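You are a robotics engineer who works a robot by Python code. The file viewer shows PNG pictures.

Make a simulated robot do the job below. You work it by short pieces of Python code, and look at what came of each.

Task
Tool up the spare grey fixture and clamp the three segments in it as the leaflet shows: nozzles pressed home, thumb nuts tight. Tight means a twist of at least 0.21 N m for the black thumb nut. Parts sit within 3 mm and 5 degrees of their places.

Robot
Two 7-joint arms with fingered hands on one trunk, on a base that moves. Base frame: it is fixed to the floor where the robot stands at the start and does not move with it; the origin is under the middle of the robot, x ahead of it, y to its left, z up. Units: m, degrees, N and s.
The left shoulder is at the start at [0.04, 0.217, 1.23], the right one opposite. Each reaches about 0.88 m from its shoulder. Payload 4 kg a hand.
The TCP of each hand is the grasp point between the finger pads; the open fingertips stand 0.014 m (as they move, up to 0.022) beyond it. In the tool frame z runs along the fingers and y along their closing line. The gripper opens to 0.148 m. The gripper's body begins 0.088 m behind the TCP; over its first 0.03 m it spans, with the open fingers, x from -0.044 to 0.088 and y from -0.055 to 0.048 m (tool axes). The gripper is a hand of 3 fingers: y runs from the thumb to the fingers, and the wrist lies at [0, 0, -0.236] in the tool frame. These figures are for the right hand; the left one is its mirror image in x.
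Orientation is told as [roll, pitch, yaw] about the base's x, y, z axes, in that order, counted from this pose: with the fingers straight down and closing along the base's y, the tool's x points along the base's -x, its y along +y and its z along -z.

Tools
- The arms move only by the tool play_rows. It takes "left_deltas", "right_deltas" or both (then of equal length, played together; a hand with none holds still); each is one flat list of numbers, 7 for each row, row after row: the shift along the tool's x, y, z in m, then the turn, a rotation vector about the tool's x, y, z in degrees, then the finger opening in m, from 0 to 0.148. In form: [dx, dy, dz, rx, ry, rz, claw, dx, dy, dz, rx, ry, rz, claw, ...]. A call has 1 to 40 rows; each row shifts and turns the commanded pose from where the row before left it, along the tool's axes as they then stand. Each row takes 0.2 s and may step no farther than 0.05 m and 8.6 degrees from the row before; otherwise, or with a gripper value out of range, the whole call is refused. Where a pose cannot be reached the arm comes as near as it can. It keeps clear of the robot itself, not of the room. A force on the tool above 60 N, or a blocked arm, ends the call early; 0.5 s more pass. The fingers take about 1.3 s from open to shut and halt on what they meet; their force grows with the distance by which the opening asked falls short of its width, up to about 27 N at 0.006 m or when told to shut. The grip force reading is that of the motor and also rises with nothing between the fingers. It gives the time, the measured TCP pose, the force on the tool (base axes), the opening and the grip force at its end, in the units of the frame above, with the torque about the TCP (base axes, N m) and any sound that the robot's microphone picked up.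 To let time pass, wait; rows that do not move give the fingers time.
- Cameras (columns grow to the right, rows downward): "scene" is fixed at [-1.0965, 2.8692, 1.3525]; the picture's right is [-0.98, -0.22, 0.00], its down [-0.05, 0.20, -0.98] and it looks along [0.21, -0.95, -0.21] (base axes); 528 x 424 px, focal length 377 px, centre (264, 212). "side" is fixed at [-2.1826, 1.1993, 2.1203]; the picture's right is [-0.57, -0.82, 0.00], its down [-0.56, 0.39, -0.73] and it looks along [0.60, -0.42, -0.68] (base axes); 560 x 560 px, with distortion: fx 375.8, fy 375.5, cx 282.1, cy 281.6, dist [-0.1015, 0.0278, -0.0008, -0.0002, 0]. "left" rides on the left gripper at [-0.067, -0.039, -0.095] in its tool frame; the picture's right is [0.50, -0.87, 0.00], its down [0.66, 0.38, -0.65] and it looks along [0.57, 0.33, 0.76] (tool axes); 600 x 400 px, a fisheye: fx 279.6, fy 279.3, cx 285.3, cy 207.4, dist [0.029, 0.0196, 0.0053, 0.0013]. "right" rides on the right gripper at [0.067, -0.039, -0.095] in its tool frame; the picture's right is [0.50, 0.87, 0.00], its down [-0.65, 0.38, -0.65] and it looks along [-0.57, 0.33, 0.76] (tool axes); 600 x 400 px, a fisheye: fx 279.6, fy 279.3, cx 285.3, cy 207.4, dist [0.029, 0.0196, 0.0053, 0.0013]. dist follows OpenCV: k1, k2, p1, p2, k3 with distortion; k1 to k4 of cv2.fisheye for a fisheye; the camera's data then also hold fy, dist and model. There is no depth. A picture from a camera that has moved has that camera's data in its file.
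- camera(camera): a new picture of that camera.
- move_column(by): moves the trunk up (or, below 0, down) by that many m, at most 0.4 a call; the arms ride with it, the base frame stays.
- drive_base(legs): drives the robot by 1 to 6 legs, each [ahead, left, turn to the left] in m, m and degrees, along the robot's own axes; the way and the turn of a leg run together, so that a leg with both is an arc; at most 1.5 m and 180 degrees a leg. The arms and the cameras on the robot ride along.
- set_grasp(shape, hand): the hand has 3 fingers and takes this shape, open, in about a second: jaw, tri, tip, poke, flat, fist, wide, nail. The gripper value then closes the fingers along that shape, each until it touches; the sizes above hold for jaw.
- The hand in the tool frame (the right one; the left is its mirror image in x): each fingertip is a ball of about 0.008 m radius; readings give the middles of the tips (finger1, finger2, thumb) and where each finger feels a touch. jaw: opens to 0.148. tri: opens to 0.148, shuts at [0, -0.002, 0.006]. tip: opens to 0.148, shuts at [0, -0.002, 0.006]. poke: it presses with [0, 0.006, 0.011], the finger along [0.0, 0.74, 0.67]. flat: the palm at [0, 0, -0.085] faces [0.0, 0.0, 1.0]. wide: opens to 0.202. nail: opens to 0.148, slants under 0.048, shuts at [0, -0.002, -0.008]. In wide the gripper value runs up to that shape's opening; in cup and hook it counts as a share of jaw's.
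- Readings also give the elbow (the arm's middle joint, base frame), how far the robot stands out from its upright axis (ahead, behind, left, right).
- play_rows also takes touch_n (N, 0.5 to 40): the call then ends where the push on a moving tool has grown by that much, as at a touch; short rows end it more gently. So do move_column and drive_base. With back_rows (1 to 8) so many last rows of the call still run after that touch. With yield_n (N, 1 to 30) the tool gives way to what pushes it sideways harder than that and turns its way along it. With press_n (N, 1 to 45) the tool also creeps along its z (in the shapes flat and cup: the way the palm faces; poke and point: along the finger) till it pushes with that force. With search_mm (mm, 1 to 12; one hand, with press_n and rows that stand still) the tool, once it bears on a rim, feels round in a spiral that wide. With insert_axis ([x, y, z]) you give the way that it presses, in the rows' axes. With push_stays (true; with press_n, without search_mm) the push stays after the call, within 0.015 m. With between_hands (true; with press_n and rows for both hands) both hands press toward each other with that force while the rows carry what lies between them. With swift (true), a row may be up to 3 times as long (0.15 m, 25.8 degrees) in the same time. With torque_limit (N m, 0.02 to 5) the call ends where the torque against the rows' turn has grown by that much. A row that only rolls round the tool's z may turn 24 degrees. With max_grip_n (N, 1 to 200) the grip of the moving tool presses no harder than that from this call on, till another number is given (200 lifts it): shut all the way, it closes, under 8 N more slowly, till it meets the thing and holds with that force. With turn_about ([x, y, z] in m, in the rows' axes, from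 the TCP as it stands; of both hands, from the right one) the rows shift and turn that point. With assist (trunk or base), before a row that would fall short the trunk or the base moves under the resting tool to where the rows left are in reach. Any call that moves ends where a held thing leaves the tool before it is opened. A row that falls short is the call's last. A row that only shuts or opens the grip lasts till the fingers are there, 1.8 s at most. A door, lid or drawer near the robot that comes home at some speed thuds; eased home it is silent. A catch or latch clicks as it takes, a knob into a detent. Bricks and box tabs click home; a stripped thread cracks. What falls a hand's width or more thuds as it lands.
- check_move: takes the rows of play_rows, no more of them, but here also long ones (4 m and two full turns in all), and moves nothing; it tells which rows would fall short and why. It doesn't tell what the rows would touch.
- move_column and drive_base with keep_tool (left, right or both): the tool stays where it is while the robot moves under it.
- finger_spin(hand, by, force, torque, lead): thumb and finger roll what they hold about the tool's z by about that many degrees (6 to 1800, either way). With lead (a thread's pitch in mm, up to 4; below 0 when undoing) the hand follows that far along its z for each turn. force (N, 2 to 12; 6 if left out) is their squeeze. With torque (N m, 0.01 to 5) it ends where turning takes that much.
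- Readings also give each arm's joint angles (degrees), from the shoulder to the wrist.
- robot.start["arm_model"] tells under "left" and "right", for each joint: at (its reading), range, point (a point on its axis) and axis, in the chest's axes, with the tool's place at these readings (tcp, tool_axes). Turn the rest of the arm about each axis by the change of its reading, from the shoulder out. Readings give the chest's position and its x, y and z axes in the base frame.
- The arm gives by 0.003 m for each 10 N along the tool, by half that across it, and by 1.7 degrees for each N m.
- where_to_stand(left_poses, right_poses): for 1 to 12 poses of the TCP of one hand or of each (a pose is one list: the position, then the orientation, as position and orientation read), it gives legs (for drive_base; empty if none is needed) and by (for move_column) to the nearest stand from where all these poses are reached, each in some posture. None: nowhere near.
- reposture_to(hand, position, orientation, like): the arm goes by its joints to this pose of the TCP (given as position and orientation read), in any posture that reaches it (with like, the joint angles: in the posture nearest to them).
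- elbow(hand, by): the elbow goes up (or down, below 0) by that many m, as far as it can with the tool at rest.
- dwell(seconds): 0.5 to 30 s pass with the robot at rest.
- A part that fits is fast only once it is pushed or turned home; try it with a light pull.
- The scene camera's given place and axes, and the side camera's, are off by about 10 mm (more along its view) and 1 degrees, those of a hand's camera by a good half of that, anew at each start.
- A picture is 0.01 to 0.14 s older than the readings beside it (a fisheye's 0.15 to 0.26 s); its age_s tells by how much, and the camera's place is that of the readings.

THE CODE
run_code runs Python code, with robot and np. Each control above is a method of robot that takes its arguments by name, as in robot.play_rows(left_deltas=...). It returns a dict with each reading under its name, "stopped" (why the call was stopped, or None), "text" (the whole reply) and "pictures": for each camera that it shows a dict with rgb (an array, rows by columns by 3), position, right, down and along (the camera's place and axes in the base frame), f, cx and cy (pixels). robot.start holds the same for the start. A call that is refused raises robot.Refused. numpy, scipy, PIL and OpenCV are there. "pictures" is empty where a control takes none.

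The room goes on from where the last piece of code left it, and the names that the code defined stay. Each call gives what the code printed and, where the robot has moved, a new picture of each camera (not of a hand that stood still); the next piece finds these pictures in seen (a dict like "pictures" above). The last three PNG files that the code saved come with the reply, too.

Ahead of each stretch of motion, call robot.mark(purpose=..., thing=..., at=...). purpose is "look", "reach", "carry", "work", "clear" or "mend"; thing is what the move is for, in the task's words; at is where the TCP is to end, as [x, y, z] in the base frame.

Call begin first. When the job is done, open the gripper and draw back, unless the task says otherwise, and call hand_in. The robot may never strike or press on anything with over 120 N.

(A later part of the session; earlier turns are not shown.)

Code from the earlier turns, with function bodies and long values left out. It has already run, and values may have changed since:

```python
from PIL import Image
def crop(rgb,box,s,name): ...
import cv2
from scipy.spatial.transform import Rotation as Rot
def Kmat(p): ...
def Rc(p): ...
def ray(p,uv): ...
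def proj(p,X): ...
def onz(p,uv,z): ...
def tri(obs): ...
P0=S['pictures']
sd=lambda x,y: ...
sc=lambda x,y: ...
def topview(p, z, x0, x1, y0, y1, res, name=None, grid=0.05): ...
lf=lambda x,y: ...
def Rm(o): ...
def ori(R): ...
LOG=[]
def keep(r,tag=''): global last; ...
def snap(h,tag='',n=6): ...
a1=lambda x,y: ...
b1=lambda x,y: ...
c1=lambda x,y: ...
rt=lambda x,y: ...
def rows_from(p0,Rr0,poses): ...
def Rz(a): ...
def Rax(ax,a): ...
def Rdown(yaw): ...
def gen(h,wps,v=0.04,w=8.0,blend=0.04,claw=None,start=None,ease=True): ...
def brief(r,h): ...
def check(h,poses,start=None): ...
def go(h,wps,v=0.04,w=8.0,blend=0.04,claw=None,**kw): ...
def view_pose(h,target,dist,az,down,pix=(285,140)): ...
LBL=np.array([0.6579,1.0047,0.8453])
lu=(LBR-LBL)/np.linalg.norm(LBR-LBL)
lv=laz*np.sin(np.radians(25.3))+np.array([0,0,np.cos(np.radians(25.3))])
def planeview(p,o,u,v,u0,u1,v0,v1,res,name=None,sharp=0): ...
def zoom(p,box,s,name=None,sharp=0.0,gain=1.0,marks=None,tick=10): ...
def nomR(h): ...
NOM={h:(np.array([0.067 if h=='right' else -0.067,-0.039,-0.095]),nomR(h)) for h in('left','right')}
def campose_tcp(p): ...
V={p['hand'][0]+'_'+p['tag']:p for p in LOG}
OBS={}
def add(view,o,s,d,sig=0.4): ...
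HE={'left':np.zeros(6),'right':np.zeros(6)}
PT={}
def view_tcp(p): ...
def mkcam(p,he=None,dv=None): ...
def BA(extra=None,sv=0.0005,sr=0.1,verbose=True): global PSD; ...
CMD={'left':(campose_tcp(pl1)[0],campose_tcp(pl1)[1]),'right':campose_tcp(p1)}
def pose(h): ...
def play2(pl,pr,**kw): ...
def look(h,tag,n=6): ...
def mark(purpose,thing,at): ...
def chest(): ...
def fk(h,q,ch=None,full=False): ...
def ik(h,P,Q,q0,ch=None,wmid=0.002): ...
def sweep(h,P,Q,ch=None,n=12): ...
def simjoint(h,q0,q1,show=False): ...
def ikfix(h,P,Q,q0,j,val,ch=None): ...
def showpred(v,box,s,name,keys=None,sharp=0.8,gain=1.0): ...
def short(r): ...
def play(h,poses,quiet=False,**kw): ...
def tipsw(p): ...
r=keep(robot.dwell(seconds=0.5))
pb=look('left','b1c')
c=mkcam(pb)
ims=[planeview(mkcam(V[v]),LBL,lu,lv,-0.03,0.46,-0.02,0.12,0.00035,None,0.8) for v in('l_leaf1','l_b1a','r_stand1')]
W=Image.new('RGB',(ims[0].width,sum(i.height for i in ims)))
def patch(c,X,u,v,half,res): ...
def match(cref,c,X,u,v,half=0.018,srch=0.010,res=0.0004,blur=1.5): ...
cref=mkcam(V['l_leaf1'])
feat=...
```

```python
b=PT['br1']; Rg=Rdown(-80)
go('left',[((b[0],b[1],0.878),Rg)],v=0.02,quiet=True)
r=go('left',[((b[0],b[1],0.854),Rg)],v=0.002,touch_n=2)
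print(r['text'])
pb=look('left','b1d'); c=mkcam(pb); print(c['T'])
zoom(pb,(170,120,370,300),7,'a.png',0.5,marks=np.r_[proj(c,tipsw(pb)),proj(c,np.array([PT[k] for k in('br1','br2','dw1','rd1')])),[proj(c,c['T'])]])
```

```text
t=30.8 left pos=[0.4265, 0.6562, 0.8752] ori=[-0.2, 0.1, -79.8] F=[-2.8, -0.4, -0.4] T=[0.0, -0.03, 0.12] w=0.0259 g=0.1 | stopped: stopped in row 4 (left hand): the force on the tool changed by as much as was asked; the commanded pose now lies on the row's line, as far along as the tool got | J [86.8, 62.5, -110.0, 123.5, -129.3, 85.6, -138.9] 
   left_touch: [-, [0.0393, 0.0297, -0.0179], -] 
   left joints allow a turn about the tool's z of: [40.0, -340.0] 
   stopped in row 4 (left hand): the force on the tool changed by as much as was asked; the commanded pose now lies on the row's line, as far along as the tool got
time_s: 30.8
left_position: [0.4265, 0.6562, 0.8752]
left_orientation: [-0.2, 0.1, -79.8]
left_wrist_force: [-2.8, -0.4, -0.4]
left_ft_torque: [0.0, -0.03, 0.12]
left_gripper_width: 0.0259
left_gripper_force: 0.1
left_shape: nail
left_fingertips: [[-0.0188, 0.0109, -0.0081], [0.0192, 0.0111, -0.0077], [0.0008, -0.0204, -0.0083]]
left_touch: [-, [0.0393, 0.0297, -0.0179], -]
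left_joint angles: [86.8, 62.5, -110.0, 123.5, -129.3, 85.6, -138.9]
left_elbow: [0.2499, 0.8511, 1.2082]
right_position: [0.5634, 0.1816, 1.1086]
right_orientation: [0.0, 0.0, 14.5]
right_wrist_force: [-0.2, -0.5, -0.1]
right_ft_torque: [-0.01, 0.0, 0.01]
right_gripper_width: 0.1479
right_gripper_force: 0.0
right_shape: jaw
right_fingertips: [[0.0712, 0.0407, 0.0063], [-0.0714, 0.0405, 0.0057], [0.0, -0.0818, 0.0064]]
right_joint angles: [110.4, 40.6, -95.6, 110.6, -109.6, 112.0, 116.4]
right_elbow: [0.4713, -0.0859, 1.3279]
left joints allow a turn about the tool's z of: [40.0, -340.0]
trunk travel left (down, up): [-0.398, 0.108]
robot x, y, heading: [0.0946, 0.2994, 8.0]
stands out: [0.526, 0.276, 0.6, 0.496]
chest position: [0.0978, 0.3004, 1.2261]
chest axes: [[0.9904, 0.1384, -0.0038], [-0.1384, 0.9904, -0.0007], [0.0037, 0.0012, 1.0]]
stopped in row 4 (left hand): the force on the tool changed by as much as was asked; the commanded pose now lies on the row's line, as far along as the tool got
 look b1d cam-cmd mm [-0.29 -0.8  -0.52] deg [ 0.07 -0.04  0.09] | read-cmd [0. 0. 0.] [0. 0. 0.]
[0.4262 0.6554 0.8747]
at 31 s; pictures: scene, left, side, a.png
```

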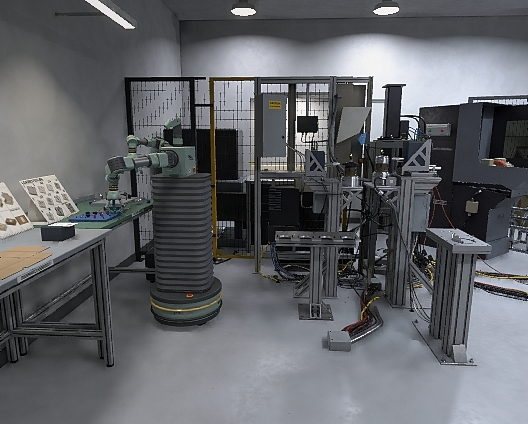

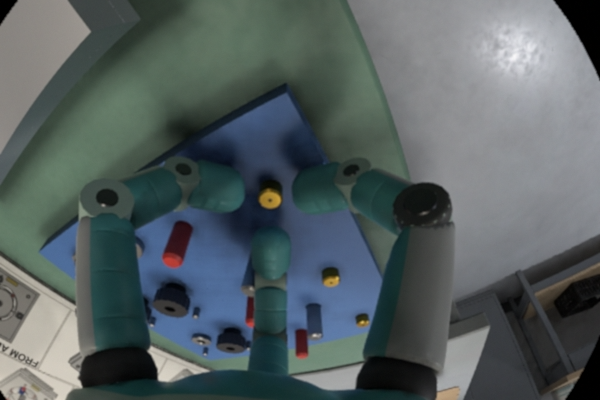

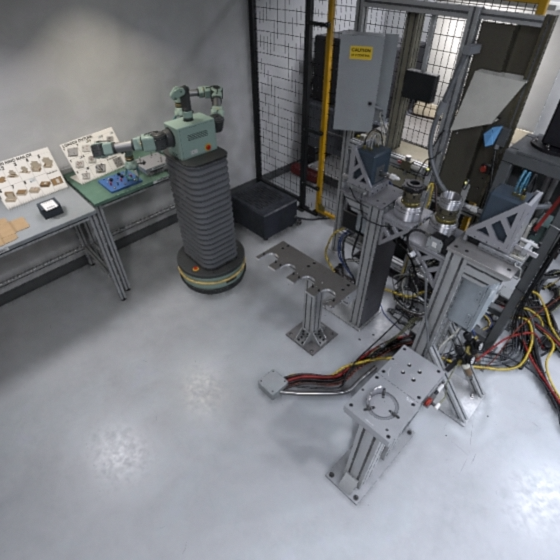

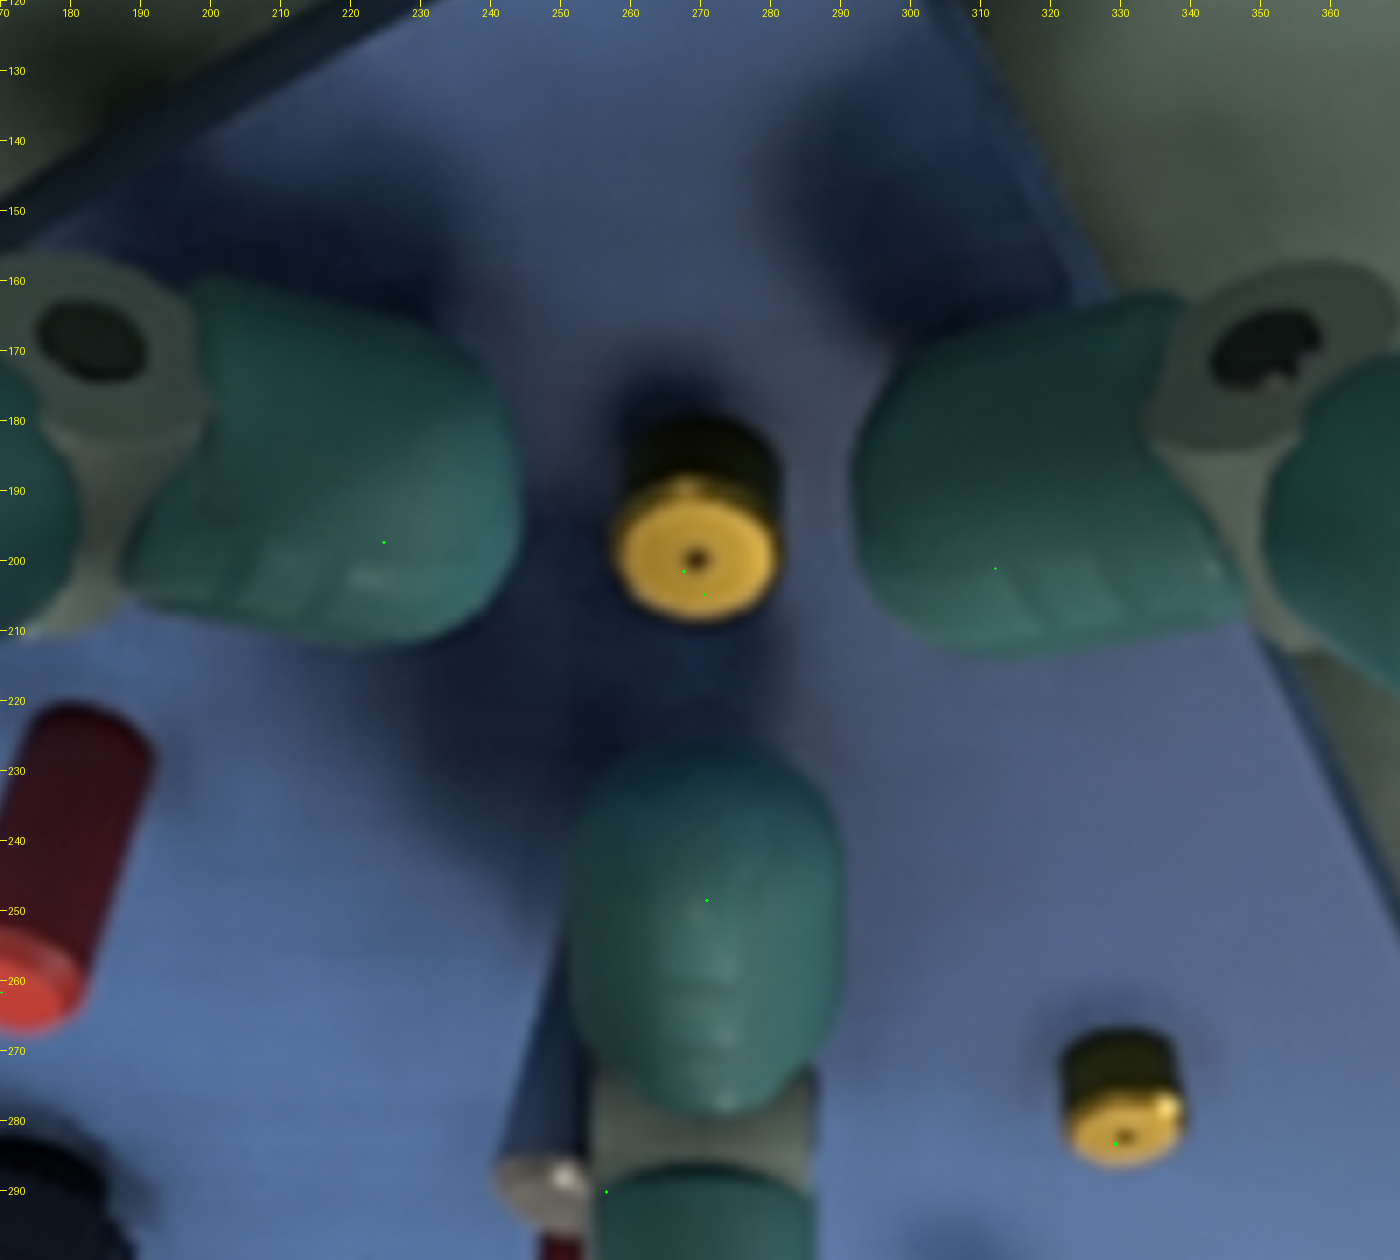

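```python
def toolcam(h):
    c,Rn=NOM[h]; he=HE[h]; Rw=Rot.from_rotvec(he[3:]).as_matrix()@Rn
    q=dict(P0[h]); q.update(position=c+he[:3],right=Rw[:,0],down=Rw[:,1],along=Rw[:,2]); return q
tc=toolcam('left')
def onplane(c,uv,n,d):
    r=ray(c,uv); return c['position']+r*(d-c['position']@n)/(r@n)
e=np.array([-0.866,0.5,0]); n=np.array([-0.5,-0.866,0])
for nm,uv,off in(('j1',(183,169),0.007),('j2',(105,197),0.009),('base',(118,378),0.0),('tip',(222,189),0)):
    X=onplane(tc,uv,n,off); print(nm,X@e,X[2])
for nm,uv,off in(('j1 open',(100,134),0.007),('j2 open',(82,197),0.009),('tip',(106,125),0)):
    X=onplane(tc,uv,n,off); print(nm,X@e,X[2])
planeview({**tc,'rgb':pb['rgb'],'f32':pb['f32']},np.zeros(3),e,np.array([0,0,-1.]),-0.02,0.10,-0.02,0.12,0.00015,'a.png')
add('l_b1d',(170,120),7,dict(br1=(696,560),br2=(1125,1137)))
```

```text
j1 0.042367780360815566 -0.010815945974372881
j2 0.06027625603806716 -0.04119948074278865
base 0.03804036243118562 -0.08607841294231833
tip 0.023933414456262708 -0.00368827294335404
j1 open 0.07851351601735343 -0.012085385678327426
j2 open 0.06631372777970124 -0.04487944883208324
tip 0.08406747379558233 0.0040980766651687595
at 31 s; pictures: a.png
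```

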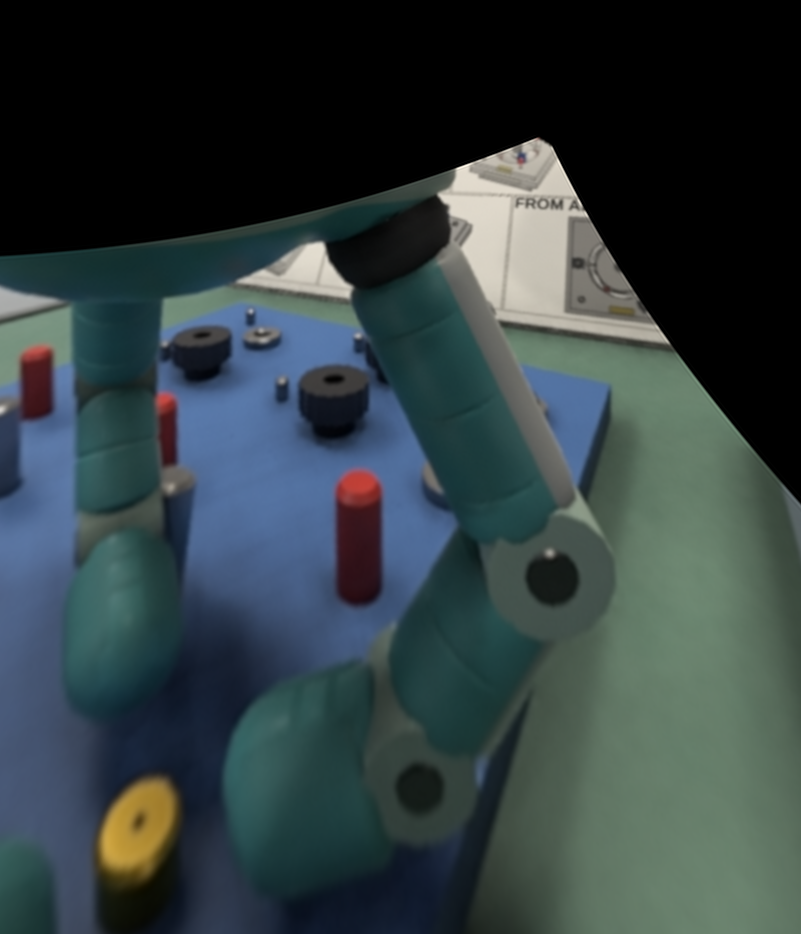

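```python
def fingerpts(shape,w):
    rt=0.008+w/2
    if shape=='nail' and w<0.048: prof=[(rt,-0.008),(rt+0.020,-0.014),(0.060+(w-0.026)*0.25,-0.043),(0.038,-0.088)]
    else: prof=[(rt,0.006),(rt+0.010,-0.012),(min(0.066,0.050+w*0.25),-0.043),(0.038,-0.088)]
    pr=np.concatenate([np.linspace(prof[i],prof[i+1],8) for i in range(3)])
    return np.concatenate([np.c_[pr[:,0]*a,pr[:,0]*b,pr[:,1]] for a,b in((-0.866,0.5),(0.866,0.5),(0,-1))])
def clearance(P,yaw,obst,shape='nail',w=0.026):
    X=np.array(P)+fingerpts(shape,w)@Rdown(yaw).T; best=(9,None)
    for k,(c,rad) in obst.items():
        dr=np.maximum(np.hypot(X[:,0]-c[0],X[:,1]-c[1])-rad,0); dz=np.maximum(X[:,2]-c[2],0)
        d=np.hypot(dr,dz).min()-0.009
        if d<best[0]: best=(d,k)
    return best
RAD=dict(br=0.006,dw=0.006,rd=0.005,nu=0.0135,wa=0.0095,pg=0.0025,st=0.004)
GONE=set()
def trayobst(skip): return {k:(PT[k]+[0,0,0.003],RAD[k[:2]]) for k in PT if k[:2] in RAD and len(k)==3 and k!=skip and k not in GONE}
def yawscan(P,obst,shape,w,yaws=range(-100,20,10)):
    print(' '.join('%d:%.0f'%(y,clearance(P,y,obst,shape,w)[0]*1000) for y in yaws))
for k in('br1','br2','br3'): print(k,end=' '); yawscan((*PT[k][:2],0.865),trayobst(k),'nail',0.026)
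CMD['left']=(np.array([b[0],b[1],0.8748]),Rg)
Rg=Rdown(-54)
go('left',[((b[0],b[1],0.876),Rg)],v=0.01)
r=go('left',[((b[0],b[1],0.856),Rg)],v=0.002,touch_n=2)
pb=look('left','b1e'); c=mkcam(pb); print(c['T'])
zoom(pb,(170,120,370,320),6,'a.png',0.5,marks=np.r_[proj(c,tipsw(pb)),proj(c,np.array([PT[k] for k in('br1','br2','br3','dw1','dw2','rd1','rd2','rd3')])),[proj(c,c['T'])]])
```

```text
br1 -100:-4 -90:-9 -80:-8 -70:0 -60:8 -50:15 -40:7 -30:-0 -20:-3 -10:1 0:8 10:4
br2 -100:-4 -90:-9 -80:-9 -70:-9 -60:-3 -50:5 -40:7 -30:-0 -20:-3 -10:1 0:8 10:4
br3 -100:7 -90:-1 -80:-9 -70:-9 -60:-3 -50:5 -40:7 -30:-1 -20:-3 -10:1 0:9 10:14
t=32.8 left pos=[0.4272, 0.6555, 0.8759] ori=[-0.3, 0.0, -53.8] F=[0.9, 0.3, -0.5] T=[0.0, -0.01, 0.0] w=0.0255 g=0.0 | stopped: None | J [83.5, 63.1, -105.4, 123.3, -130.2, 88.0, -114.9] 
   left joints allow a turn about the tool's z of: [60.0, -320.0]
t=34.9 left pos=[0.4284, 0.6565, 0.866] ori=[-0.3, -0.1, -54.0] F=[0.4, 0.6, 0.6] T=[-0.03, 0.0, -0.01] w=0.0263 g=0.0 | stopped: stopped in row 8 (left hand): the force on the tool changed by as much as was asked; the commanded pose now lies on the row's line, as far along as the tool got | J [82.1, 62.7, -105.6, 122.4, -131.0, 86.7, -114.6] 
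   left_touch: [[-0.0137, 0.0109, -0.0005], -, -] 
   left joints allow a turn about the tool's z of: [70.0, -320.0] 
   stopped in row 8 (left hand): the force on the tool changed by as much as was asked; the commanded pose now lies on the row's line, as far along as the tool got
 look b1e cam-cmd mm [-0.6  -0.94 -0.46] deg [ 0.04 -0.    0.12] | read-cmd [0. 0. 0.] [0. 0. 0.]
[0.4278 0.6556 0.8655]
at 35 s; pictures: scene, left, side, a.png
```

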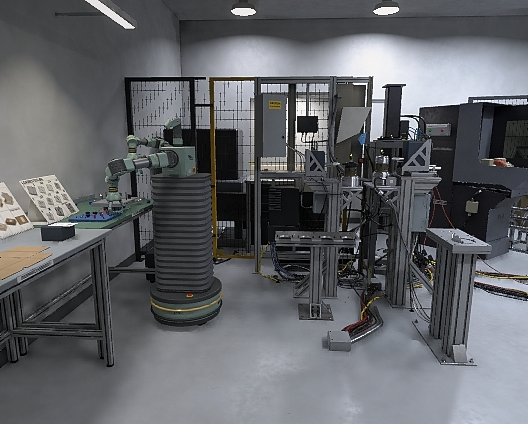

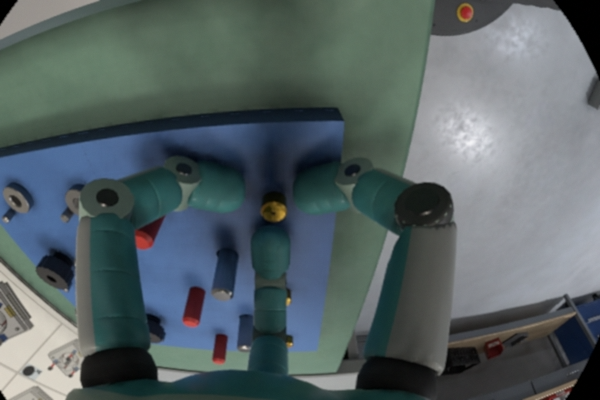

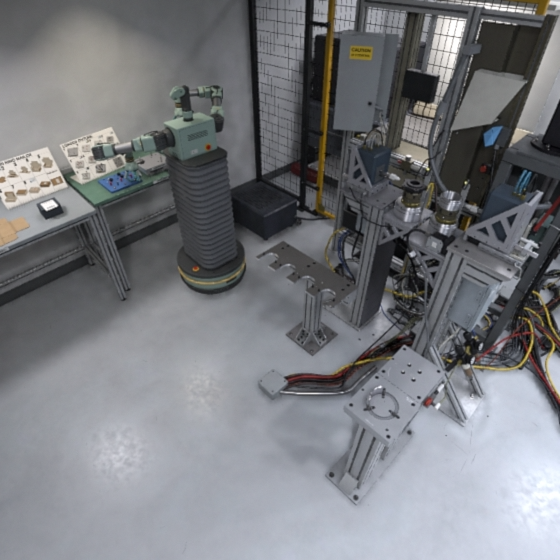

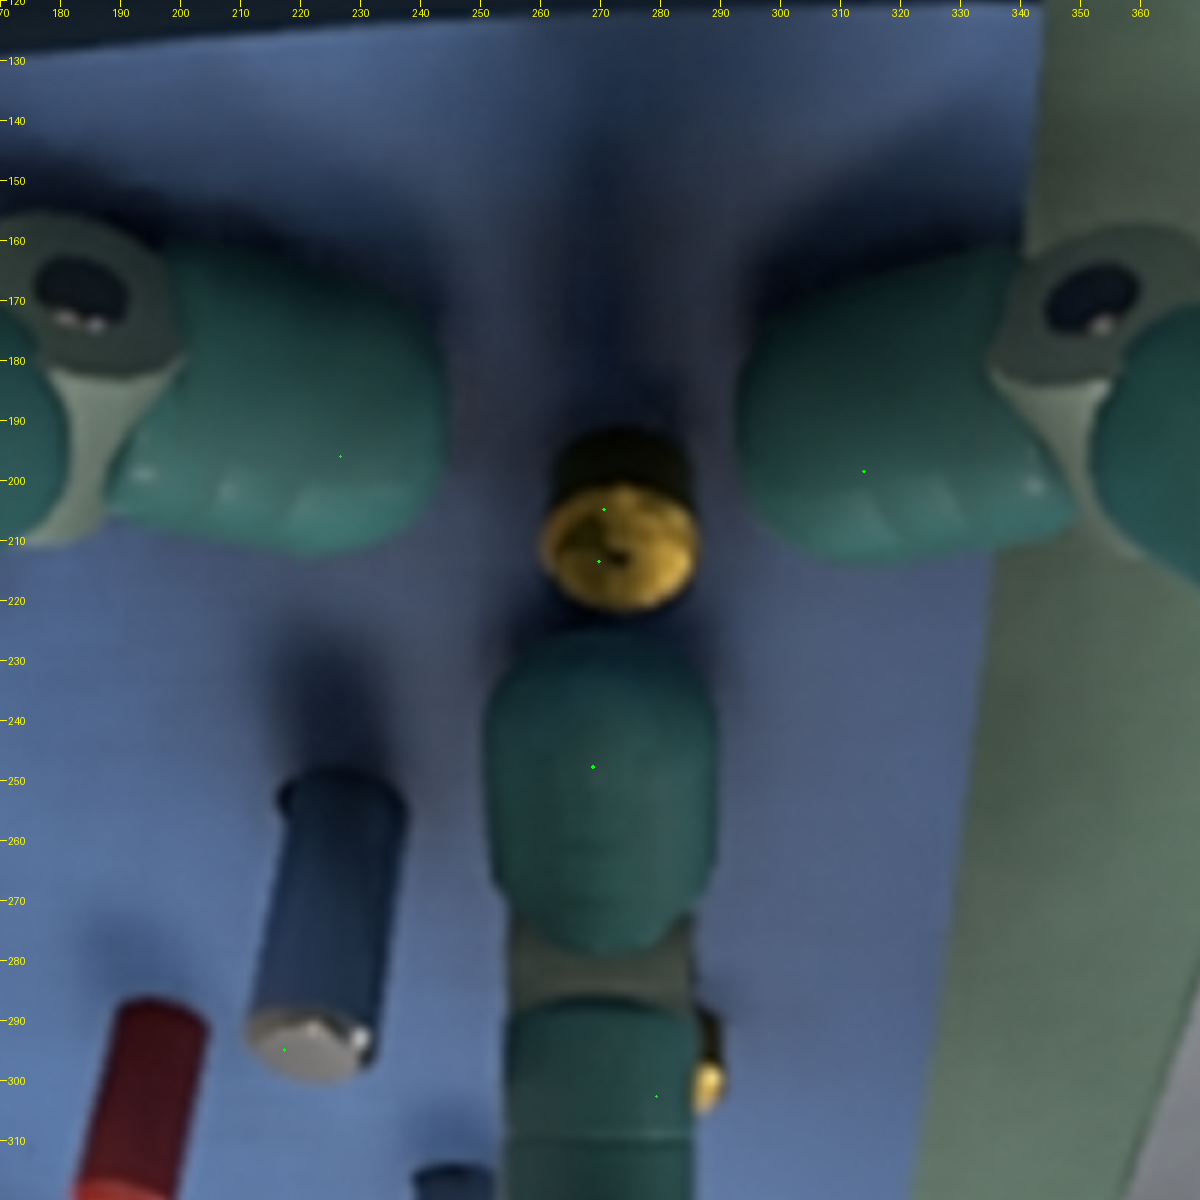

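```python
showpred('l_b1e',(0,90,360,380),4,'a.png',gain=1.2)
showpred('l_b1d',(30,70,390,370),4,'b.png',gain=1.2)
```

```text
at 35 s; pictures: a.png, b.png
```

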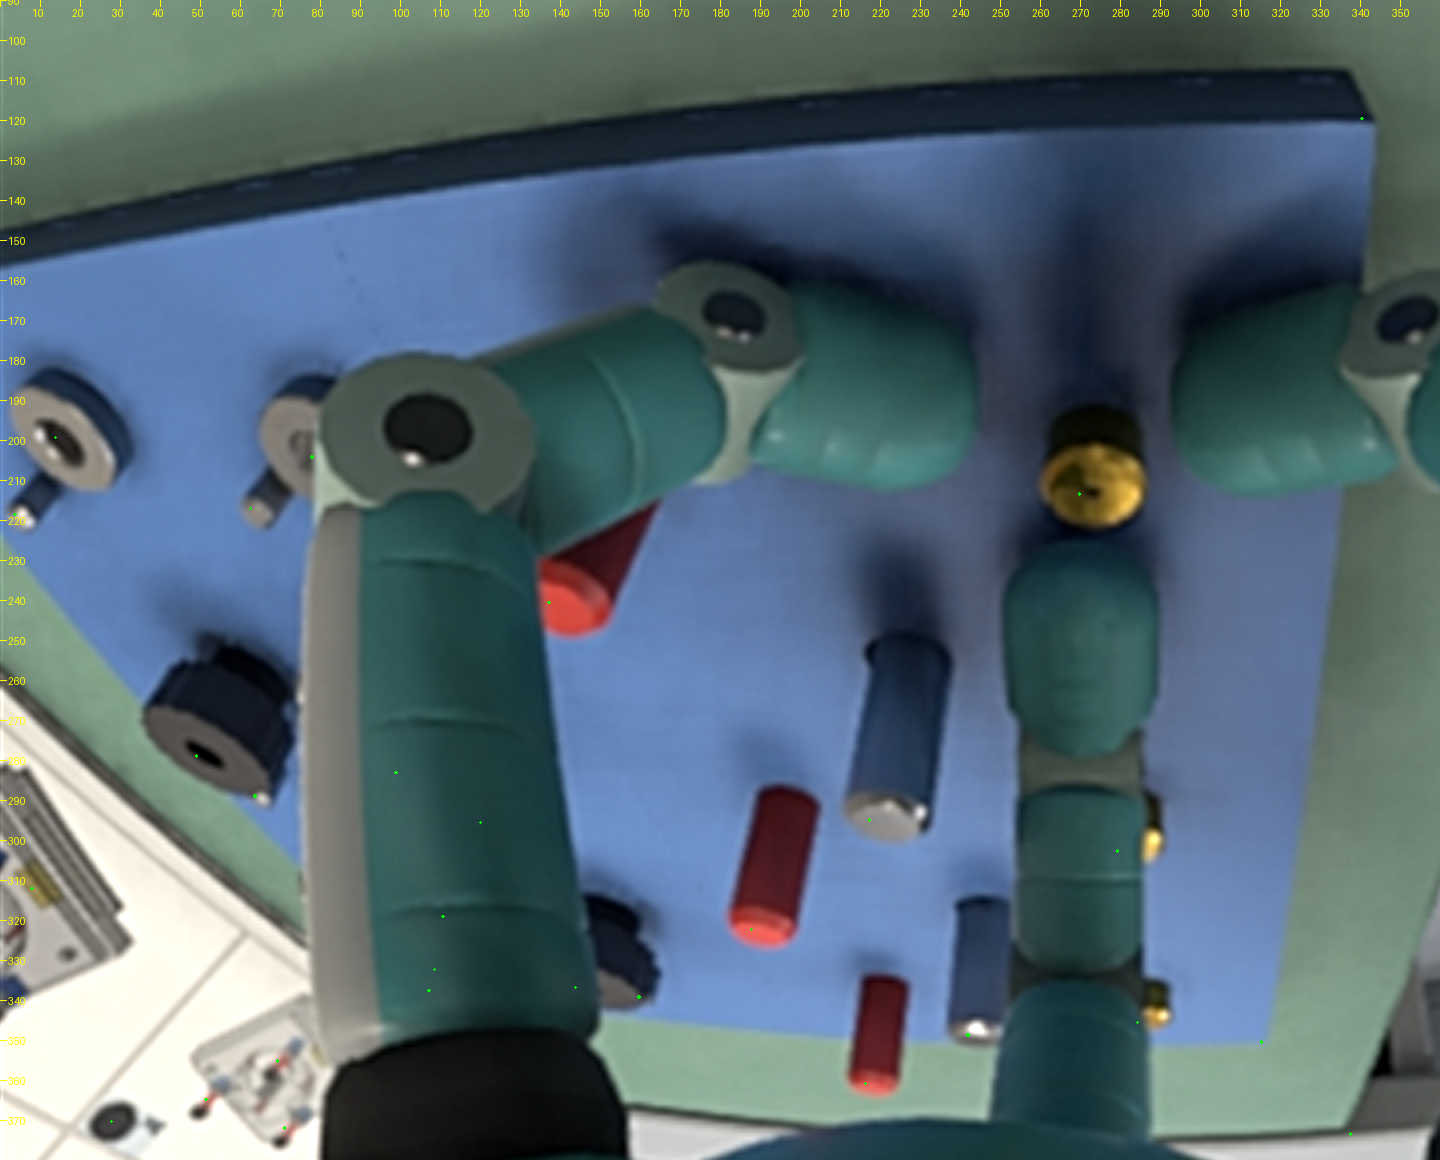

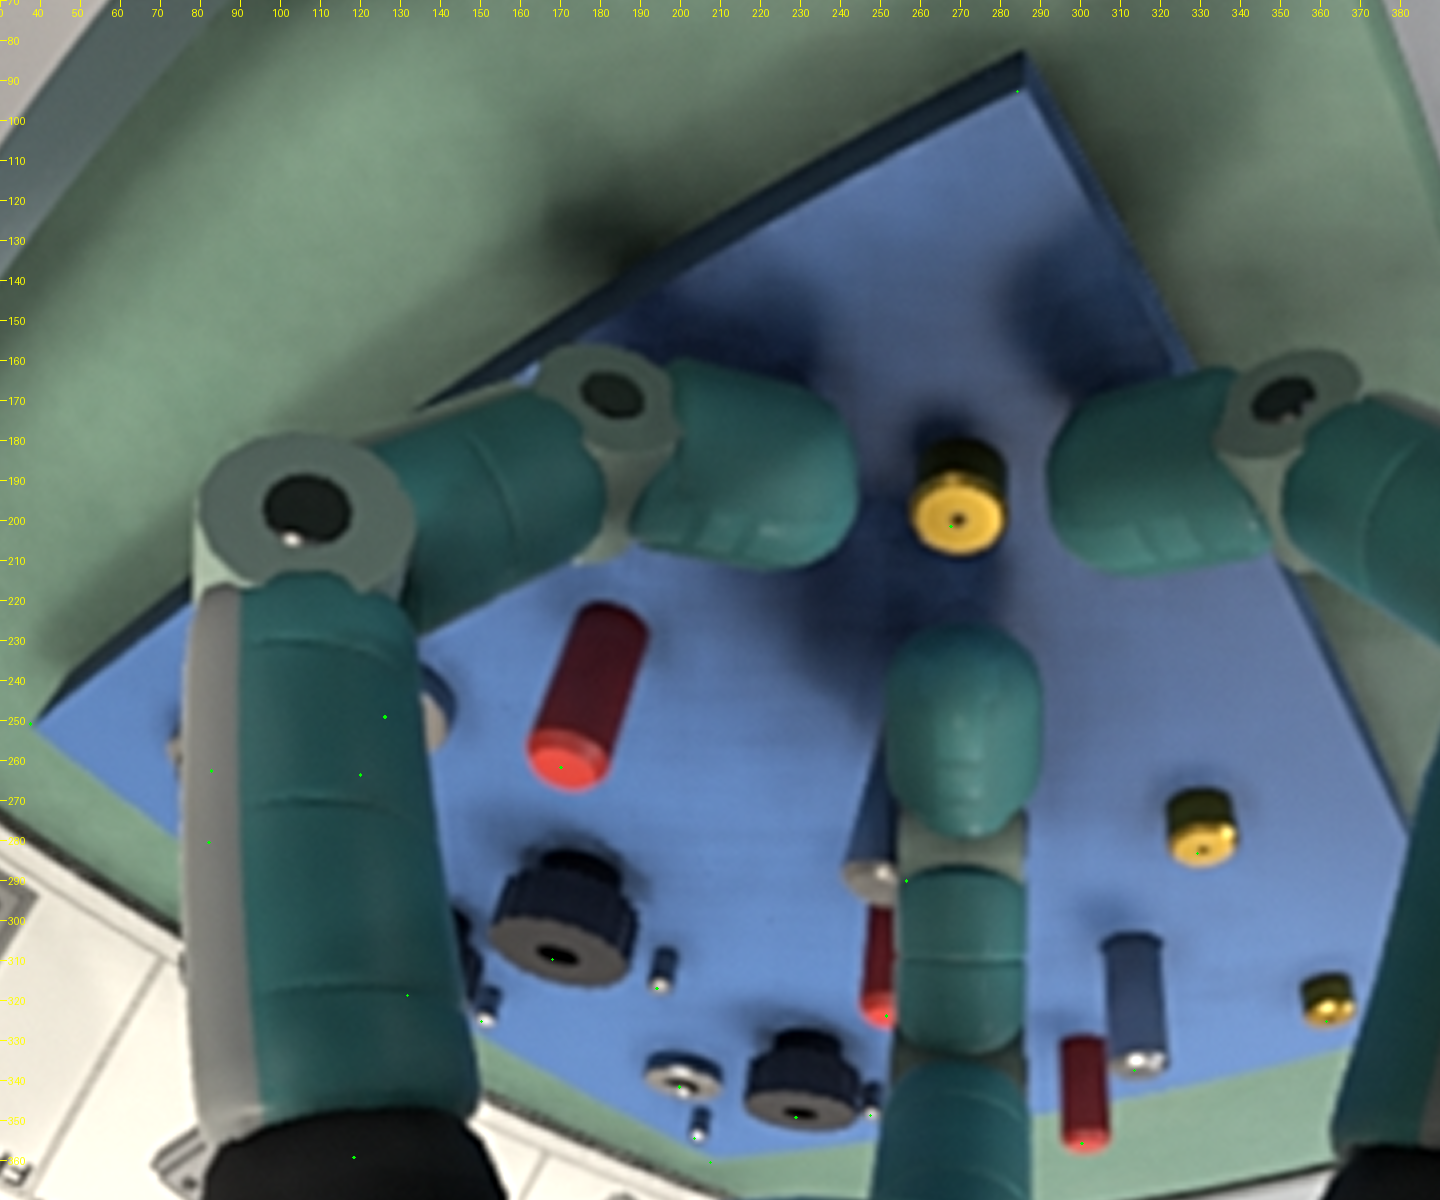

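```python
add('l_b1e',(0,90),4,dict(br1=(1092,492),tNR=(1376,123),tNL=(1268,1045),nu2=(203,754),rd2=(762,933),rd3=(874,1086),pg1=(258,513),pg2=(20,518),wa2=(60,443),pg5=(261,799)),0.5)
add('l_b1d',(30,70),4,dict(tNR=(1024,90),tFR=(33,724),nu1=(557,955),nu3=(800,1112),rd1=(566,768),pg4=(660,987),pg5=(485,1021),pg3=(698,1137),pg6=(873,1115),rd3=(1085,1143),dw2=(1139,1069),br3=(1330,1019)),0.5)
ZT=0.8652
def extra(X,he): return [(X[k][2]-ZT)/0.0006 for k in('tNR','tFL','tNL','tFR')]
BA(extra)
for k in ('br1','br2','br3','dw1','dw2','rd1','tNR','tFL','tNL','hS1','hS2','hS3'): print(k,PT[k],np.round(PSD[k]*1000,1))
for v in V:
    if 'cmd' in V[v] and v not in('l_b1a','r_park'):
        c=mkcam(V[v]); print(v,'BA',c['T'],'cam',campose_tcp(V[v])[0],'read',V[v]['tcp'],'cmd',V[v]['cmd'][0])
c=mkcam(V['l_b1e']); print('button in tool',c['RT'].T@(PT['br1']-c['T']))
```

```text
left mm [-3.6183 -8.6943 -5.9966] +- [0.6681 0.5679 0.6592] deg [-0.4334  0.1915 -0.7333] +- [0.095  0.0916 0.1274]
right mm [ 1.8749  1.2289 -5.1607] +- [1.3833 1.3467 1.6337] deg [-0.1107 -0.2223 -0.3985] +- [0.1334 0.1485 0.1332]
l_b1a 31 rms 0.22 worst tFL 0.6 [-0.  -0.   0.7] [ 0.07 -0.03 -0.02]
l_b1b 29 rms 0.27 worst nu3 0.5 [-1.   0.5 -0.1] [0.04 0.09 0.13]
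l_b1c 16 rms 0.35 worst nu2 0.7 [-0.8 -0.5 -0.2] [-0.02 -0.06  0.07]
l_b1d 14 rms 0.29 worst nu3 0.6 [0.2 0.  0.5] [ 0.01 -0.05 -0.  ]
l_b1e 10 rms 0.26 worst nu2 0.5 [ 0.6 -0.   0.1] [-0.02 -0.01 -0.04]
l_leaf1 12 rms 0.07 worst L0 0.1 [ 0.1 -0.1 -0.1] [ 0.03 -0.   -0.05]
l_start 4 rms 0.62 worst br3 0.8 [0.1 0.1 0.2] [ 0.04 -0.05 -0.  ]
l_tray1 28 rms 0.19 worst pg4 0.4 [ 0.3 -0.  -1. ] [-0.    0.09 -0.04]
r_park 18 rms 0.21 worst LBR 0.4 [ 0.3 -0.4  0.2] [-0.01 -0.09 -0.1 ]
r_stand1 45 rms 0.27 worst cNL 0.7 [-0.3  0.2 -0.2] [-0.07  0.02  0.04]
r_start 16 rms 0.48 worst LBR 1.1 [-0.   0.2  0.1] [0.11 0.04 0.06]
br1 [0.4274 0.6551 0.8739] [0.5 0.6 0.6]
br2 [0.4148 0.734  0.874 ] [0.6 0.7 0.7]
br3 [0.4022 0.813  0.8739] [0.8 0.9 0.7]
dw1 [0.4506 0.6993 0.8924] [0.6 0.6 0.9]
dw2 [0.4381 0.7786 0.892 ] [0.7 0.8 0.7]
rd1 [0.4862 0.6645 0.8907] [0.6 0.6 0.7]
tNR [0.4039 0.6109 0.8652] [0.5 0.6 0.5]
tFL [0.6037 0.8852 0.8654] [1.1 1.  0.6]
tNL [0.3661 0.8479 0.8654] [0.9 0.9 0.5]
hS1 [0.5471 0.5292 0.9216] [0.9 1.5 1.8]
hS2 [0.6101 0.4524 0.9206] [1.1 1.2 1.6]
hS3 [0.5113 0.4369 0.9207] [0.8 1.2 1.6]
l_b1b BA [0.4252 0.6609 1.0204] cam [0.4262 0.6604 1.0205] read [0.4259 0.66   1.0208] cmd [0.425 0.66  1.02 ]
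l_b1c BA [0.4276 0.6557 0.9049] cam [0.4283 0.6561 0.9051] read [0.4279 0.6553 0.9055] cmd [0.428  0.6559 0.905 ]
l_b1d BA [0.4264 0.6554 0.8751] cam [0.4262 0.6554 0.8747] read [0.4265 0.6562 0.8752] cmd [0.4265 0.6562 0.8752]
l_b1e BA [0.4284 0.6555 0.8656] cam [0.4278 0.6556 0.8655] read [0.4284 0.6565 0.866 ] cmd [0.4284 0.6565 0.866 ]
button in tool [ 0.0003 -0.0011 -0.0083]
at 35 s; pictures: none, as the robot has not moved
```

```python
c=mkcam(V['l_b1e']); CMD['left']=(c['T'].copy(),Rg)
b=PT['br1']
P=np.array([b[0],b[1],c['T'][2]+0.0003])
play('left',[(P,Rg,0.024)],quiet=True)
r=play('left',[(P,Rg,0.0)],max_grip_n=8,press_n=3); print(r['left_fingertips'])
CMD['left']=(np.array([b[0],b[1],r['left_position'][2]]),Rg)
mark('carry','brass button',(0.547,0.529,0.925))
ps=[(CMD['left'][0]+[0,0,dz],Rg,0.0) for dz in(0.004,0.010,0.018,0.028,0.040)]
r=play('left',ps); print(r['left_fingertips'])
pb=look('left','b1f'); c=mkcam(pb)
zoom(pb,(200,130,340,270),8,'a.png',0.5,marks=[proj(c,c['T'])])
```

```text
t=36.7 left pos=[0.4278, 0.6552, 0.866] ori=[-0.3, 0.0, -54.0] F=[-1.0, 0.0, 2.1] T=[0.03, 0.01, 0.01] w=0.0089 g=1.6 | stopped: None | J [82.0, 62.6, -105.6, 122.5, -131.0, 86.7, -114.4] 
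   left_touch: [[-0.0065, 0.003, -0.0064], [0.0083, 0.0038, -0.0048], [0.0011, -0.0071, -0.0057]] 
   left joints allow a turn about the tool's z of: [70.0, -320.0]
[[-0.0115, 0.0064, -0.0079], [0.0108, 0.0065, -0.0083], [-0.0009, -0.0122, -0.0081]]
t=38.3 left pos=[0.4265, 0.6558, 0.9062] ori=[-0.3, -0.1, -54.0] F=[0.1, -0.9, 0.8] T=[0.0, -0.01, -0.01] w=0.0090 g=5.6 | stopped: None | J [87.2, 64.0, -104.2, 125.2, -128.1, 91.9, -116.6] 
   left_touch: [[-0.0048, 0.0028, -0.0087], [0.0063, 0.0025, -0.0084], [0.0012, -0.0059, -0.0079]] 
   left joints allow a turn about the tool's z of: [60.0, -320.0]
[[-0.0098, 0.0049, -0.0085], [0.0103, 0.0061, -0.0094], [-0.0009, -0.0122, -0.0081]]
 look b1f cam-cmd mm [-0.69 -0.5  -1.1 ] deg [-0.17  0.23  0.05] | read-cmd [-0.91  0.66  0.2 ] [-0.26  0.18 -0.  ]
at 38 s; pictures: scene, left, side, a.png
```

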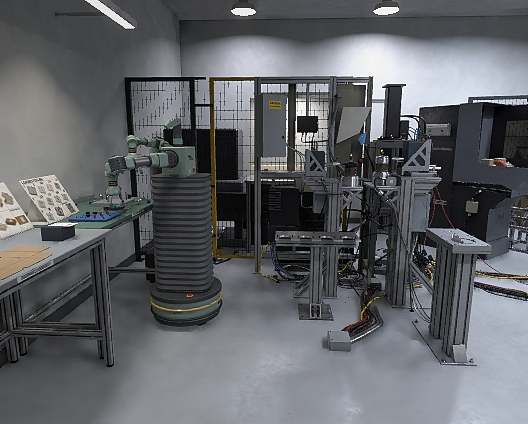

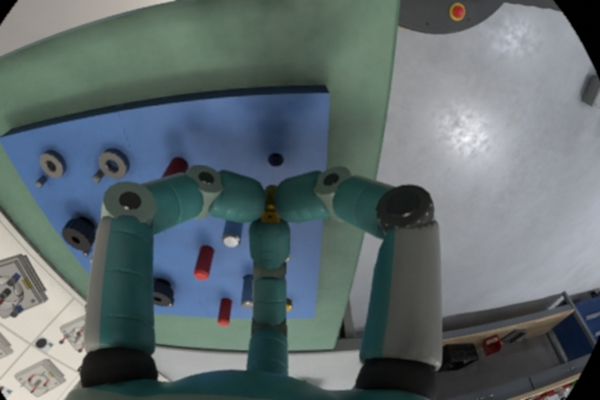

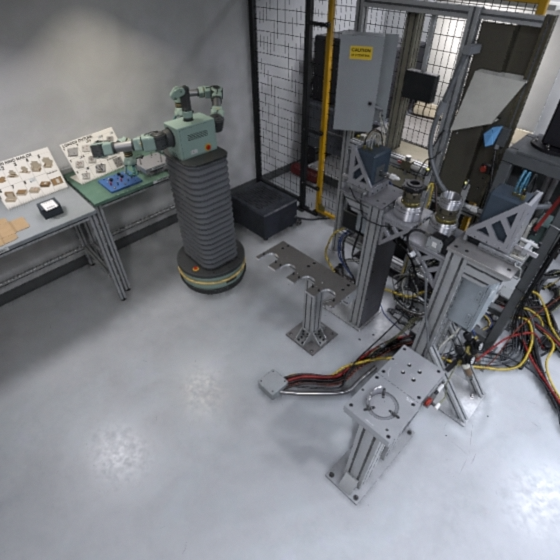

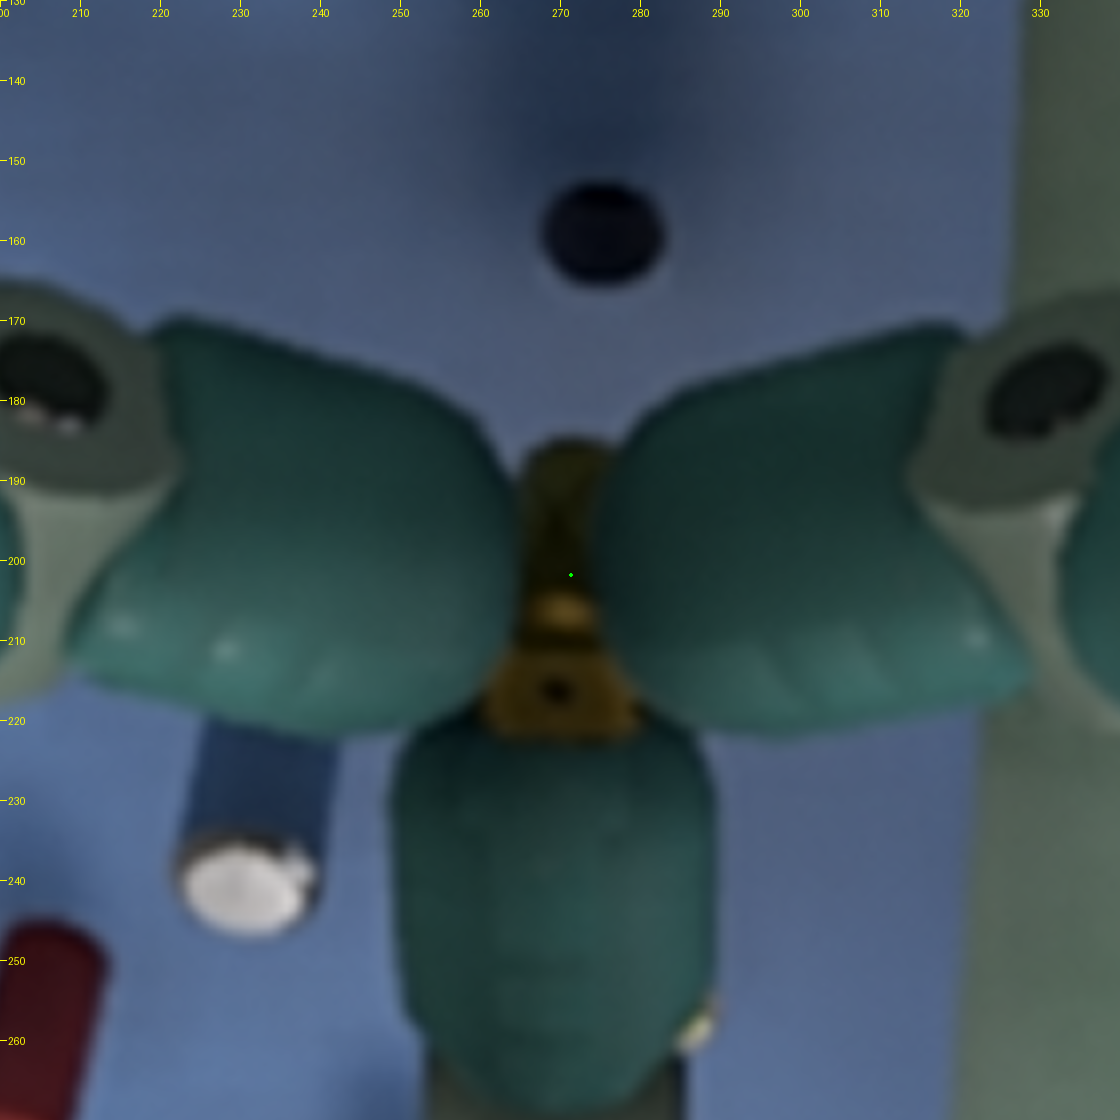

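```python
GONE.add('br1'); PT['th1']=np.r_[PT['br1'][:2],ZT]
tc=toolcam('left')
def ontz(uv,z,h='left'):
    c=toolcam(h); r=ray(c,uv); return c['position']+r*(z-c['position'][2])/r[2]
print('top',ontz((269.4,216.3),-0.008),'shank edge',[ontz((271.5,184.5),z) for z in(0.006,0.008,0.010,0.012)])
H=PT['hS1']; Rp=Rdown(5)
ps=gen('left',[((0.44,0.645,1.005),Rdown(-40)),((H[0],H[1],1.008),Rp),((H[0],H[1],0.955),Rp)],v=0.035,blend=[0.05,0.018])
check('left',ps)
r=play('left',ps)
pb=look('left','h1a')
showpred('l_h1a',(0,0,600,400),2.5,'a.png',keys=['hS1','hS2','hS3','hB2','pFR','pFL','pNR','st2'])
```

```text
top [ 0.0013  0.0014 -0.008 ] shank edge [array([-0.005 , -0.0028,  0.006 ]), array([-0.0038, -0.002 ,  0.008 ]), array([-0.0026, -0.0011,  0.01  ]), array([-0.0014, -0.0003,  0.012 ])]
every row is in reach
left fingertips at the last pose, as now bent (base frame): [[0.557, 0.536, 0.963], [0.536, 0.536, 0.963], [0.549, 0.518, 0.962]]
t=41.8 left pos=[0.5477, 0.5291, 0.9547] ori=[0.0, -0.1, 5.1] F=[0.4, -0.2, -0.2] T=[-0.02, 0.0, -0.01] w=0.0089 g=8.2 | stopped: None | J [86.5, 37.3, -91.4, 106.1, -127.4, 105.6, -57.2] 
   left_touch: [[-0.005, 0.0019, -0.0097], [0.0057, 0.0015, -0.0084], [0.001, -0.0065, -0.0087]] 
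   left joints allow a turn about the tool's z of: [120.0, -250.0]
 look h1a cam-cmd mm [ 1.81  1.48 -1.03] deg [ 0.05 -0.13  0.14] | read-cmd [ 0.61 -0.05 -0.3 ] [ 0.01 -0.1   0.1 ]
at 42 s; pictures: scene, left, side, a.png
```

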